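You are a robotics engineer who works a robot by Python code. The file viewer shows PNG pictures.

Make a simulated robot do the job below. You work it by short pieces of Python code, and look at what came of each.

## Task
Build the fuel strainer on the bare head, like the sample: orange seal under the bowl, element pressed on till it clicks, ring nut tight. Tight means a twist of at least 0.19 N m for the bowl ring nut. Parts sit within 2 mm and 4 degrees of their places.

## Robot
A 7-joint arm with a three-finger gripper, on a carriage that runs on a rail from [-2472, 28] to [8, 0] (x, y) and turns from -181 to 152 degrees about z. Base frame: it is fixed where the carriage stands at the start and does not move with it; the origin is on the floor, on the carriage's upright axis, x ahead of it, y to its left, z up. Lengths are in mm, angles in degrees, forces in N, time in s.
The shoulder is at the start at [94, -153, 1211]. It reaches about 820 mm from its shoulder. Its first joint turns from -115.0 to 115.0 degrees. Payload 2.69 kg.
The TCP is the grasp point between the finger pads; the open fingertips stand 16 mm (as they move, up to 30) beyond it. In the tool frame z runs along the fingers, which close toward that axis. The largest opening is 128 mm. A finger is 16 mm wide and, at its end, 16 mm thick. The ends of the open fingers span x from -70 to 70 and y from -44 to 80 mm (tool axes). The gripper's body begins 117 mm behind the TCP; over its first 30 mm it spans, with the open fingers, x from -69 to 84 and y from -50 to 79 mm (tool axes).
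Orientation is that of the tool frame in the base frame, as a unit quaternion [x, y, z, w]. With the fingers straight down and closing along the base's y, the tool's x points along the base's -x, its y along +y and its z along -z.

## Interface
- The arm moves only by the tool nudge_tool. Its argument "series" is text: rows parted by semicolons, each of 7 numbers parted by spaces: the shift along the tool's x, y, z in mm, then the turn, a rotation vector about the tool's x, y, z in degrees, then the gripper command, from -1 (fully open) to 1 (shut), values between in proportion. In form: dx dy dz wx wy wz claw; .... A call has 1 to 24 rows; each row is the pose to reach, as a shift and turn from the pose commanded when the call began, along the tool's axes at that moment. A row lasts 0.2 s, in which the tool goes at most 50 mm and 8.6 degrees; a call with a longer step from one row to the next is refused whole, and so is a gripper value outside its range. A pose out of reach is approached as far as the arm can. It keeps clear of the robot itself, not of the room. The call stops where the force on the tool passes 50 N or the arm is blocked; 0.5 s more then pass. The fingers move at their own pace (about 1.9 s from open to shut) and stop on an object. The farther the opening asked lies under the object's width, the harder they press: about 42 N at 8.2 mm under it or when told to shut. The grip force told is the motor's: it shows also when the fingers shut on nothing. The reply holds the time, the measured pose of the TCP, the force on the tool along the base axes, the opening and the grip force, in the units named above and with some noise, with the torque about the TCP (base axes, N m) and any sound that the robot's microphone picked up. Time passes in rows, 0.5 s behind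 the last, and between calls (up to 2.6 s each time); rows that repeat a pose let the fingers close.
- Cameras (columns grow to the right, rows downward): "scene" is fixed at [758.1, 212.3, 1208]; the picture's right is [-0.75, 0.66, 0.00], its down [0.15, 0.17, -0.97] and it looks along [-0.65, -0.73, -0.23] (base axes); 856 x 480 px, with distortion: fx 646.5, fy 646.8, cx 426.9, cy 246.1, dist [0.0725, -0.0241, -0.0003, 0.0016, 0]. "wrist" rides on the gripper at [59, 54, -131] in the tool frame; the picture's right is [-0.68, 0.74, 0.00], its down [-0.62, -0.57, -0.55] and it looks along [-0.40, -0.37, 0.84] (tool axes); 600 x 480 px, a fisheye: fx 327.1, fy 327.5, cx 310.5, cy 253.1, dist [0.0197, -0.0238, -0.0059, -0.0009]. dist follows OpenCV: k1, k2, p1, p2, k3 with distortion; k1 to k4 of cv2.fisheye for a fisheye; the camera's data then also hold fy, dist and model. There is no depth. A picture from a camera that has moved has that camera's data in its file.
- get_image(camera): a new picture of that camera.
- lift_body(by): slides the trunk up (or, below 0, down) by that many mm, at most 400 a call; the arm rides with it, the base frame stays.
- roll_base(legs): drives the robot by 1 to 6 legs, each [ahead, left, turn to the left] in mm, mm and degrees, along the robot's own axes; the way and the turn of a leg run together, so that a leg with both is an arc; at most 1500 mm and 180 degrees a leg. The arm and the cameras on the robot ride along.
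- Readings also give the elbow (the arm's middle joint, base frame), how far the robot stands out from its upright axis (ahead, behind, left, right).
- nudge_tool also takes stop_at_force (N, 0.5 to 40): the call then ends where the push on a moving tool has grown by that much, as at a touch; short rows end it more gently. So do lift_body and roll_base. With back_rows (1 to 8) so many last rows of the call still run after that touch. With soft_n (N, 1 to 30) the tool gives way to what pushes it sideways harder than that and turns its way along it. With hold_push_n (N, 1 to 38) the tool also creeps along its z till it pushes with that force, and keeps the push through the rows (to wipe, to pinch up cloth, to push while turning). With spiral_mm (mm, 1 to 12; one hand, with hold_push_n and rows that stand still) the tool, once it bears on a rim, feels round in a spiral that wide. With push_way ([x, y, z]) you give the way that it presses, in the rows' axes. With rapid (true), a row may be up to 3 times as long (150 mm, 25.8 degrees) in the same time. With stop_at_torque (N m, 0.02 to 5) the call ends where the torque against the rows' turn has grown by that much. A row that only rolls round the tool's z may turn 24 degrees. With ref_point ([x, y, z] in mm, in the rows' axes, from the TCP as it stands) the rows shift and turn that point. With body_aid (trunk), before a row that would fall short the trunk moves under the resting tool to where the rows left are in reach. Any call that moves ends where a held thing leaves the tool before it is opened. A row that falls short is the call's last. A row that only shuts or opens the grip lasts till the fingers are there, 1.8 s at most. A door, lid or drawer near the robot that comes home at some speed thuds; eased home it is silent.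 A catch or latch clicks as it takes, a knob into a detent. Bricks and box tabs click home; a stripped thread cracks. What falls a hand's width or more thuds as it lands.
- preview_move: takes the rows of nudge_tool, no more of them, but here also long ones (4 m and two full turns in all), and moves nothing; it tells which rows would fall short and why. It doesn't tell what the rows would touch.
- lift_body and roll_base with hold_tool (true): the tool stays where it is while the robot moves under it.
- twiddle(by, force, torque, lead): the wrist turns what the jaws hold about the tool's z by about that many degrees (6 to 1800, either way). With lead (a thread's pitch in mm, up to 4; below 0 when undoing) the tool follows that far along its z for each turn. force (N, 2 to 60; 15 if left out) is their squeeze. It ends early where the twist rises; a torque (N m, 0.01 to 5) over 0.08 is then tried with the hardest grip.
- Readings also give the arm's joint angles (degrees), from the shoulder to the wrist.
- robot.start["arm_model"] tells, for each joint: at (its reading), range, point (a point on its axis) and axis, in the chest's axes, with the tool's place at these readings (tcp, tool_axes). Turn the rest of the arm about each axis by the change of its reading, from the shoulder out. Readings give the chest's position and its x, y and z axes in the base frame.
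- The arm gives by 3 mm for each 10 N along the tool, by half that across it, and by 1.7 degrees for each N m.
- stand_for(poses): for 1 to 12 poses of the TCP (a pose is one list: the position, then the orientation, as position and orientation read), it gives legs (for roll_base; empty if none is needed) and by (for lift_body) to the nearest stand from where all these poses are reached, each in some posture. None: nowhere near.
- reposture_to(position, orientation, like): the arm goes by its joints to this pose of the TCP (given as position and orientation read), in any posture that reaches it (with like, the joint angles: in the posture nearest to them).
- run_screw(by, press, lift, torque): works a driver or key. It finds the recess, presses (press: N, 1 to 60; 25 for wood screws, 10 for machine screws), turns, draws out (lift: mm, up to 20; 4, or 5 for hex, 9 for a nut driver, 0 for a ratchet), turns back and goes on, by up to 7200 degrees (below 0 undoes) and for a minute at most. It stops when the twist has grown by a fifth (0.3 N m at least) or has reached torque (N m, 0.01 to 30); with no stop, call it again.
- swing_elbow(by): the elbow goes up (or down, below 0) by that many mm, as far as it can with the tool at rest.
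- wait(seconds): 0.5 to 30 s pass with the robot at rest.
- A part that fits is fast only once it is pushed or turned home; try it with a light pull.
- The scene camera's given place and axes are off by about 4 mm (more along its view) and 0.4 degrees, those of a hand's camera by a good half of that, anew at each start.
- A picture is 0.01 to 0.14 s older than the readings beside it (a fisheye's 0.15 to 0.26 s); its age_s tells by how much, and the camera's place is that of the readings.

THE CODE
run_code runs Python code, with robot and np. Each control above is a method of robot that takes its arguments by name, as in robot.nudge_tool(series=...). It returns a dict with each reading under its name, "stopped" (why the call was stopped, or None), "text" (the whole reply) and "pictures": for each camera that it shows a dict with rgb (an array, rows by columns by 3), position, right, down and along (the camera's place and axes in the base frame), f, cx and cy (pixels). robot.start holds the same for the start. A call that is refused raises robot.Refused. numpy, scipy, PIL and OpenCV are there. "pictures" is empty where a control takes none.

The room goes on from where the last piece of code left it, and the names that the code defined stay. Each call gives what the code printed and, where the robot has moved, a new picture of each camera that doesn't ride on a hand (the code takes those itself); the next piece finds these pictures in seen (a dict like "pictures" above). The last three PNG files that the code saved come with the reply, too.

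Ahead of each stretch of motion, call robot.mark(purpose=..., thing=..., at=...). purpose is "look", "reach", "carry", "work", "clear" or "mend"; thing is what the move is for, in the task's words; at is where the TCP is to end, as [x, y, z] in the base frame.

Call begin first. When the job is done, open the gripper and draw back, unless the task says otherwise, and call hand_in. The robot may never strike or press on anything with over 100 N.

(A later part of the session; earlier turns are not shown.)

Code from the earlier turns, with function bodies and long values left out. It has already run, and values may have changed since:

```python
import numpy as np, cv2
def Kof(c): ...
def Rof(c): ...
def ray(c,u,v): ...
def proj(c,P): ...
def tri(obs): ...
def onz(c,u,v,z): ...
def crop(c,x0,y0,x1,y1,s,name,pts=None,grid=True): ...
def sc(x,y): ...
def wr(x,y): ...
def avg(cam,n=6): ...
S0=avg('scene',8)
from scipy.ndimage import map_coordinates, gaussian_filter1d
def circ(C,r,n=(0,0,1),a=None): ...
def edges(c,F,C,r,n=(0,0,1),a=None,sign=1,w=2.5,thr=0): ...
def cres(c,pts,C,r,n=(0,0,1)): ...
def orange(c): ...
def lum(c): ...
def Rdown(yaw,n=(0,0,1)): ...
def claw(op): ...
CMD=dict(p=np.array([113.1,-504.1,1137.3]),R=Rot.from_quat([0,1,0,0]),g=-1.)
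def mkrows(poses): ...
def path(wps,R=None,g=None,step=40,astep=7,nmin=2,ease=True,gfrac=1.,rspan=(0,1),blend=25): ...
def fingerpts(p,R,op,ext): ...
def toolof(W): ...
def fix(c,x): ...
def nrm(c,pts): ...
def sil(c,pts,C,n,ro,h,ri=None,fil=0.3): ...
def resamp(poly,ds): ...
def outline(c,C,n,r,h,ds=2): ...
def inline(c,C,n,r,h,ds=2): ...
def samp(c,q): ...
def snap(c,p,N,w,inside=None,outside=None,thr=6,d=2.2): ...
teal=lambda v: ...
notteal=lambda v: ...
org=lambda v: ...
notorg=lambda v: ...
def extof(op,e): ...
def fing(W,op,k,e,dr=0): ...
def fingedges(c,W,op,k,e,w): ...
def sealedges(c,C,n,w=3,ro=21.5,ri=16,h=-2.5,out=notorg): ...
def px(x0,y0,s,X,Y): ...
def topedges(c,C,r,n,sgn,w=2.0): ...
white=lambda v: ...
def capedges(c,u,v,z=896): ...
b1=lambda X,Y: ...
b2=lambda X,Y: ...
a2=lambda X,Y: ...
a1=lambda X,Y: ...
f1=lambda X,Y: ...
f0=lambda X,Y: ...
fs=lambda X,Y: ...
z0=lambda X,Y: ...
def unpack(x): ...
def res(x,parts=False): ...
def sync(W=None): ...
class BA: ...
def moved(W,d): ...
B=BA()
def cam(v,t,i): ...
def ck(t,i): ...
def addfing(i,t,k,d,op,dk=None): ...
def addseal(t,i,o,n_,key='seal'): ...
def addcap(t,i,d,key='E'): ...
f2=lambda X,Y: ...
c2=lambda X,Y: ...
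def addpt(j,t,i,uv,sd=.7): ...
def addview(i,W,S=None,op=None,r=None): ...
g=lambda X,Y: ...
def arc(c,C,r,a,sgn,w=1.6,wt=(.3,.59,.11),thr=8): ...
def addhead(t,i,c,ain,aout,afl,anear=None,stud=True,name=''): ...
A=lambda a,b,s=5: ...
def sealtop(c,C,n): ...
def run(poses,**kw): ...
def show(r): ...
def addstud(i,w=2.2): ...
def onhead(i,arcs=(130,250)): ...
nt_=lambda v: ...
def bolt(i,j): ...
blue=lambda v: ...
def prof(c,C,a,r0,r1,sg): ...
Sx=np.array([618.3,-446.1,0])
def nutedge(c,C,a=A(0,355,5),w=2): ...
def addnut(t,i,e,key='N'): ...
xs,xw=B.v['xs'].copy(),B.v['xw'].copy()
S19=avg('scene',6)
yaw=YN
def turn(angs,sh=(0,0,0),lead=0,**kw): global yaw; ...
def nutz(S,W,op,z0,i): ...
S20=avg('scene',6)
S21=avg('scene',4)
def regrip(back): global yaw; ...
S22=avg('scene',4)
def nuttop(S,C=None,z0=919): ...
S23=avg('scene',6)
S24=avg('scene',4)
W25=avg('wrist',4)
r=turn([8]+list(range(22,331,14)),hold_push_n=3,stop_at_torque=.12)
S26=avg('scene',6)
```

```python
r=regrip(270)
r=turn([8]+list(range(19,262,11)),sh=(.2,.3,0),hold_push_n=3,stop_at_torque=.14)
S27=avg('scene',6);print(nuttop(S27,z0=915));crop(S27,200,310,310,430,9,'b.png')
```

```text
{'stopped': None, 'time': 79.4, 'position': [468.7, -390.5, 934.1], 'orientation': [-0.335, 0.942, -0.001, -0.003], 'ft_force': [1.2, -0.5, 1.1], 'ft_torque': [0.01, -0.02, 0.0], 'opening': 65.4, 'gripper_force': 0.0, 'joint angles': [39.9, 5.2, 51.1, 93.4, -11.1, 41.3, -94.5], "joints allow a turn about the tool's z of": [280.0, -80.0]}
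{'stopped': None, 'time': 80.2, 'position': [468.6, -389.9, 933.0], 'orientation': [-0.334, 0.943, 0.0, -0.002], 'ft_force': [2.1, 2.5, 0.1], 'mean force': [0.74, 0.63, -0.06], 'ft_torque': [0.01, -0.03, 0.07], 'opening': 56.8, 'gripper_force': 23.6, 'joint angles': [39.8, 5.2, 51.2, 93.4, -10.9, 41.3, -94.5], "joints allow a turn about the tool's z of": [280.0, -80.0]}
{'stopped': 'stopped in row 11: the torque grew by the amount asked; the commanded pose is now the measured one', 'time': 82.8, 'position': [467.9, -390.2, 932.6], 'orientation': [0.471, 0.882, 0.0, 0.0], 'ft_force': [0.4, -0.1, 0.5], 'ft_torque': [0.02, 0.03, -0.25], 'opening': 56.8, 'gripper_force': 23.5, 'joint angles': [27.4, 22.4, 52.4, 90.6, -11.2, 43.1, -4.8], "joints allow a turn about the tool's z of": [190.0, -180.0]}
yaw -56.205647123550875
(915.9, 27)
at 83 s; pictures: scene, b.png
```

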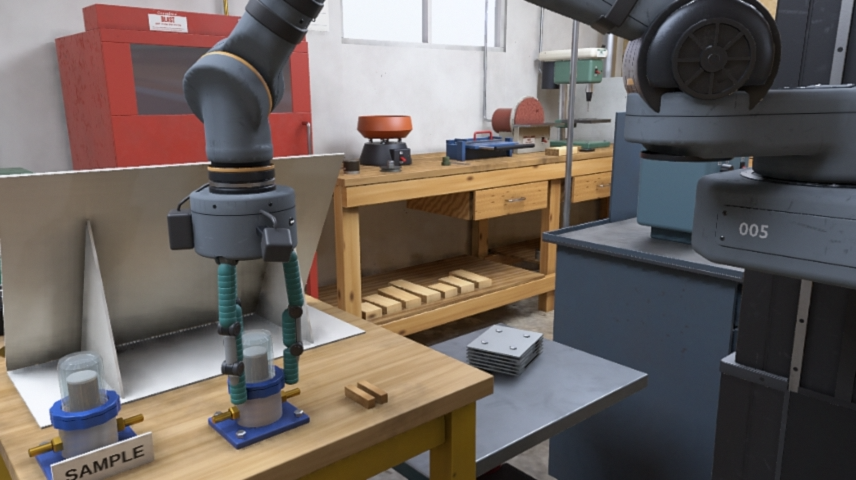

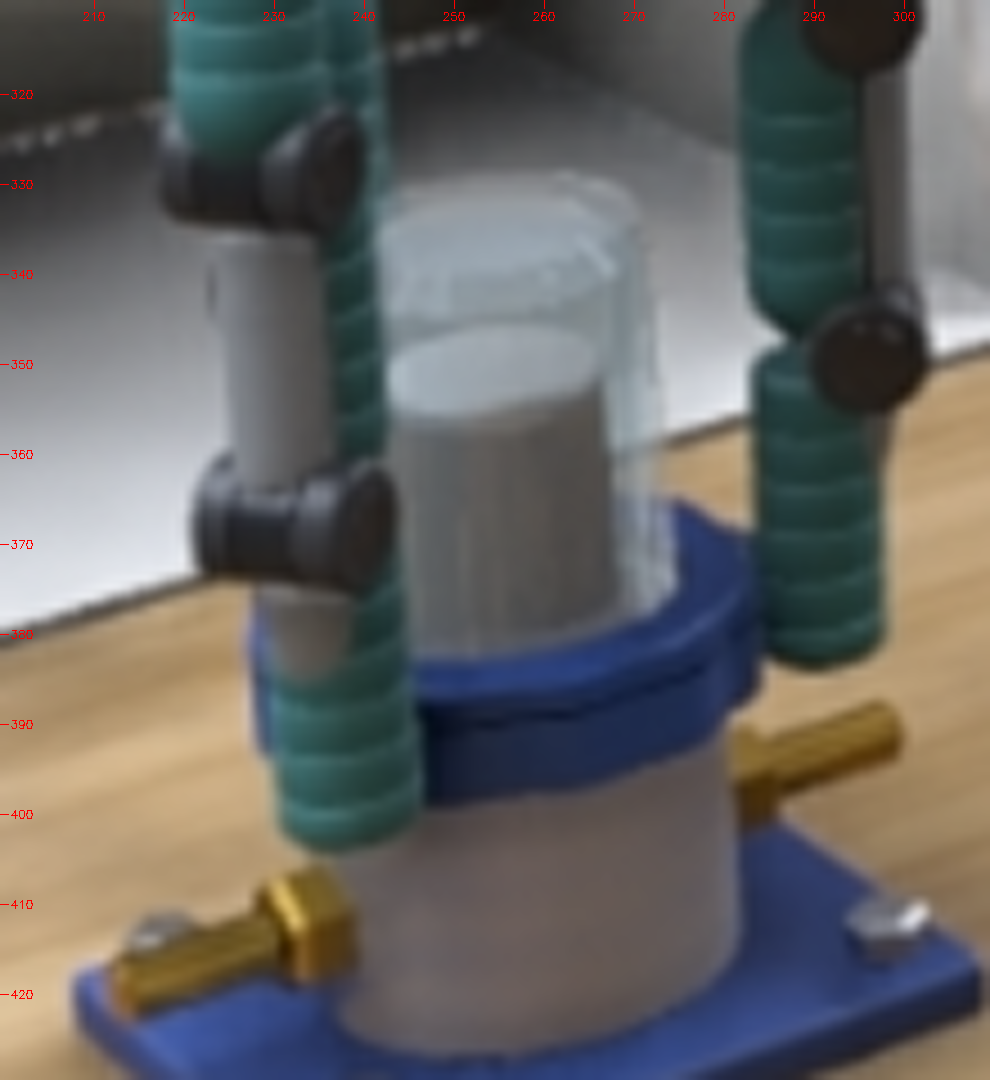

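```python
for k in range(10):
    r=turn([1,2,2,2] if k==0 or r['ft_torque'][2]<.2 else [.6,1.2,1.2,1.2])
    if r['ft_torque'][2]>.27 or r['stopped'] or 'heard' in r: break
r=robot.wait(seconds=.5);show(r)
```

```text
{'stopped': None, 'time': 83.6, 'position': [467.9, -390.2, 932.6], 'orientation': [0.477, 0.879, 0.0, -0.001], 'ft_force': [-0.1, -0.4, 0.3], 'mean force': [-0.24, 0.14, -0.17], 'ft_torque': [0.0, 0.03, 0.23], 'opening': 56.8, 'gripper_force': 23.4, 'joint angles': [27.2, 22.5, 52.5, 90.5, -11.2, 43.2, -4.0], "joints allow a turn about the tool's z of": [190.0, -180.0]}
yaw -58.205647123550875
{'stopped': None, 'time': 84.5, 'position': [467.9, -390.2, 932.6], 'orientation': [0.486, 0.874, 0.001, -0.001], 'ft_force': [-0.2, -1.2, 0.0], 'mean force': [-0.41, -0.07, -0.2], 'ft_torque': [0.03, 0.01, 0.26], 'opening': 56.8, 'gripper_force': 23.7, 'joint angles': [27.1, 22.7, 52.5, 90.4, -11.2, 43.2, -2.9], "joints allow a turn about the tool's z of": [190.0, -180.0]}
yaw -59.40564712355088
{'stopped': None, 'time': 85.4, 'position': [467.9, -390.2, 932.6], 'orientation': [0.496, 0.868, 0.001, -0.001], 'ft_force': [-1.7, -1.9, -0.5], 'mean force': [-1.41, -2.02, -0.46], 'ft_torque': [0.02, -0.02, 0.27], 'opening': 56.8, 'gripper_force': 24.0, 'joint angles': [26.9, 22.9, 52.6, 90.3, -11.3, 43.3, -1.7], "joints allow a turn about the tool's z of": [190.0, -180.0]}
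yaw -60.60564712355088
{'stopped': None, 'time': 86.3, 'position': [467.9, -390.2, 932.6], 'orientation': [0.503, 0.864, 0.0, -0.001], 'ft_force': [-0.3, -0.3, -0.2], 'mean force': [-0.91, -0.57, 0.06], 'ft_torque': [0.04, 0.01, 0.26], 'opening': 56.8, 'gripper_force': 23.6, 'joint angles': [26.8, 23.1, 52.6, 90.2, -11.2, 43.4, -0.9], "joints allow a turn about the tool's z of": [180.0, -180.0]}
yaw -61.805647123550884
{'stopped': None, 'time': 87.2, 'position': [467.9, -390.2, 932.6], 'orientation': [0.513, 0.858, 0.001, -0.001], 'ft_force': [-0.1, -0.2, -0.2], 'mean force': [0.26, -0.35, -0.24], 'ft_torque': [0.0, -0.01, 0.3], 'opening': 56.8, 'gripper_force': 23.1, 'joint angles': [26.7, 23.3, 52.6, 90.2, -11.1, 43.4, 0.2], "joints allow a turn about the tool's z of": [180.0, -180.0]}
yaw -63.00564712355089
{'stopped': None, 'time': 87.7, 'position': [467.9, -390.2, 932.6], 'orientation': [0.513, 0.858, 0.001, -0.001], 'ft_force': [0.2, -1.0, 0.3], 'mean force': [-0.09, 0.07, -0.34], 'ft_torque': [-0.01, 0.01, 0.29], 'opening': 56.8, 'gripper_force': 23.8, 'joint angles': [26.7, 23.3, 52.6, 90.2, -11.1, 43.5, 0.2]}
at 88 s; pictures: scene
```

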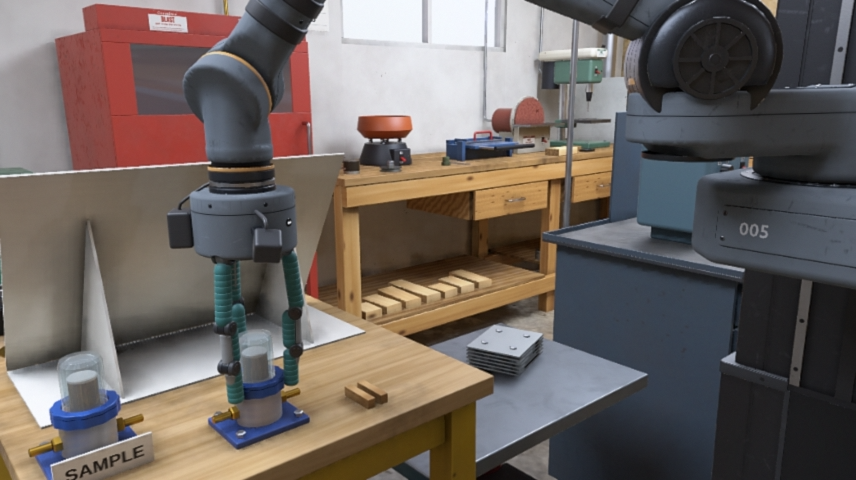

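```python
CMD['p']=np.array([468.2,-389.9,933.]);CMD['R']=Rdown(yaw)
robot.mark(purpose='clear',thing='ring nut',at=[468.2,-389.9,1075])
r=run([(CMD['p'].copy(),CMD['R'],claw(68))])
r=run(path([[468.2,-389.9,1075]],g=-1.,step=24))
r=robot.wait(seconds=.5);show(r)
S28=avg('scene',8);W28=avg('wrist',6)
Hc=np.r_[B.v['H'][:2],0]
print('nut top',nuttop(S28,z0=915),'sample',nuttop(S28,Sx[:2],915))
cs_=fix(S28,xs)
P=np.concatenate([np.r_[circ(C+[0,0,z-27.8],19.5,a=A(0,140,10)),circ(C+[0,0,z-41],29.3,a=A(0,140,10)),circ(C+[0,0,z],13,a=A(0,345,15))] for C,z in((Hc,943.3),(Sx,942.8))])
crop(S28,20,310,320,470,5,'a.png',proj(cs_,P));crop(W28,0,0,600,480,2,'b.png');crop(W28,260,100,360,200,9,'c.png')
```

```text
{'stopped': None, 'time': 88.5, 'position': [467.9, -390.2, 932.6], 'orientation': [0.515, 0.857, 0.001, -0.001], 'ft_force': [-0.8, 0.2, 0.0], 'mean force': [-0.14, 0.22, -0.22], 'ft_torque': [0.0, 0.02, 0.01], 'opening': 67.3, 'gripper_force': 0.1, 'joint angles': [26.7, 23.4, 52.6, 90.1, -11.1, 43.5, 0.7], "joints allow a turn about the tool's z of": [180.0, -180.0]}
{'stopped': None, 'time': 90.3, 'position': [468.7, -390.8, 1075.7], 'orientation': [0.515, 0.857, 0.001, 0.0], 'ft_force': [0.0, -0.9, -0.2], 'ft_torque': [0.03, -0.02, 0.0], 'opening': 128.1, 'gripper_force': 0.1, 'joint angles': [29.7, 19.3, 35.5, 84.9, -19.2, 69.9, -6.3], "joints allow a turn about the tool's z of": [190.0, -170.0]}
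{'stopped': None, 'time': 90.8, 'position': [468.5, -390.8, 1075.3], 'orientation': [0.515, 0.857, 0.0, -0.001], 'ft_force': [-0.3, -0.9, 0.1], 'mean force': [0.02, -0.58, 0.2], 'ft_torque': [0.01, -0.03, -0.05], 'opening': 128.1, 'gripper_force': 0.2, 'joint angles': [29.7, 19.3, 35.6, 84.8, -19.3, 70.0, -6.3]}
nut top (911.4, 4) sample (915.55, 2)
at 91 s; pictures: scene, a.png, b.png, c.png
```

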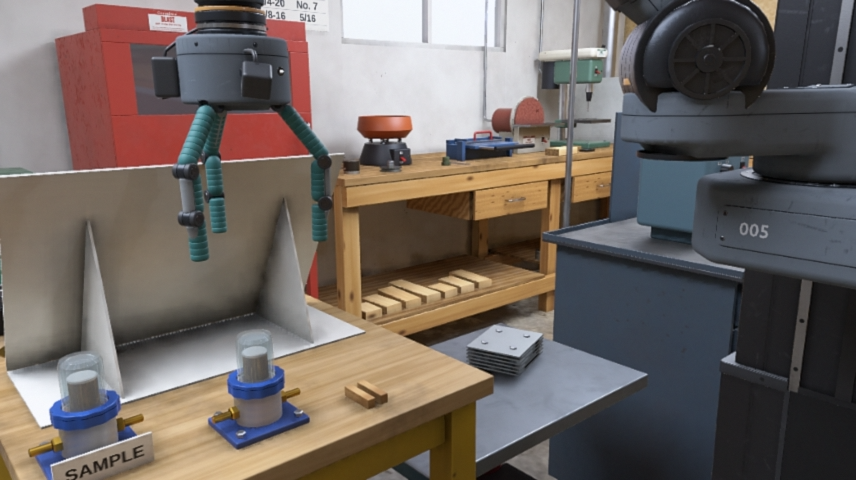

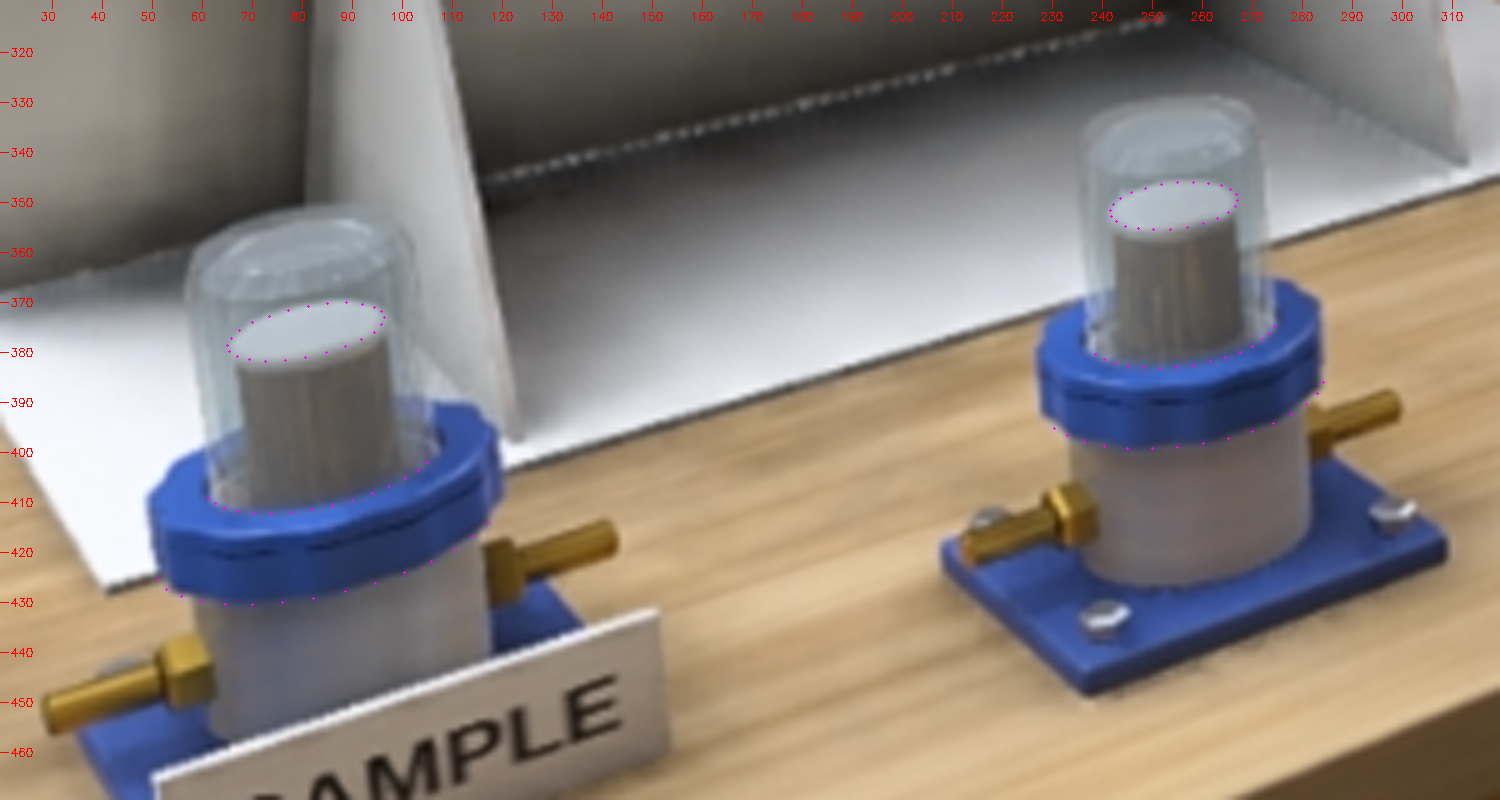

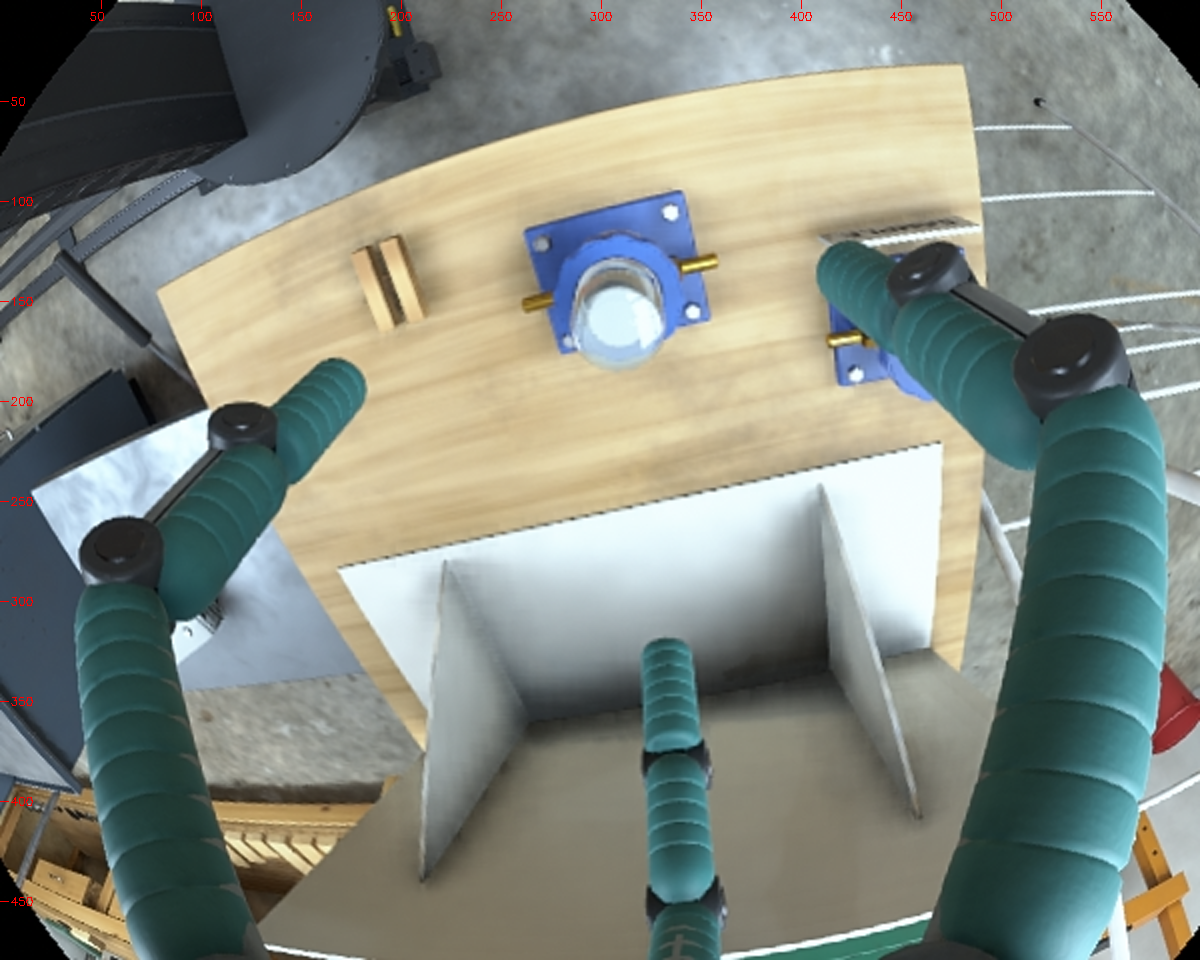

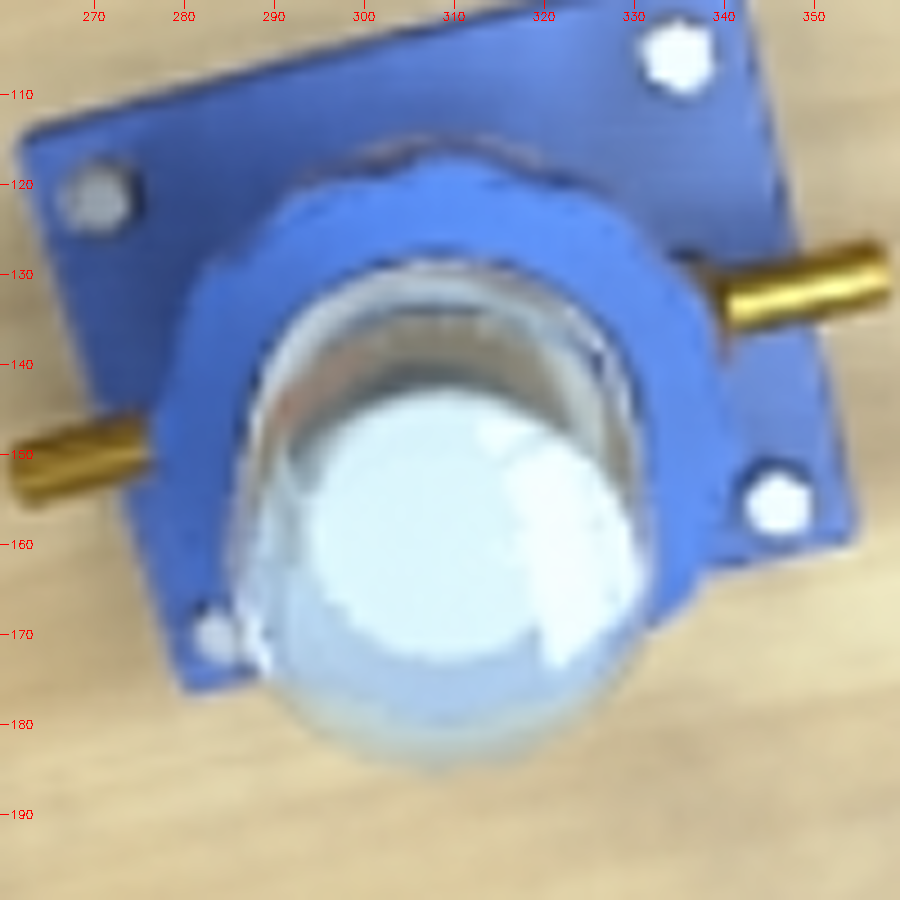

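Request:
hand_in()

```text
Handed in.
```

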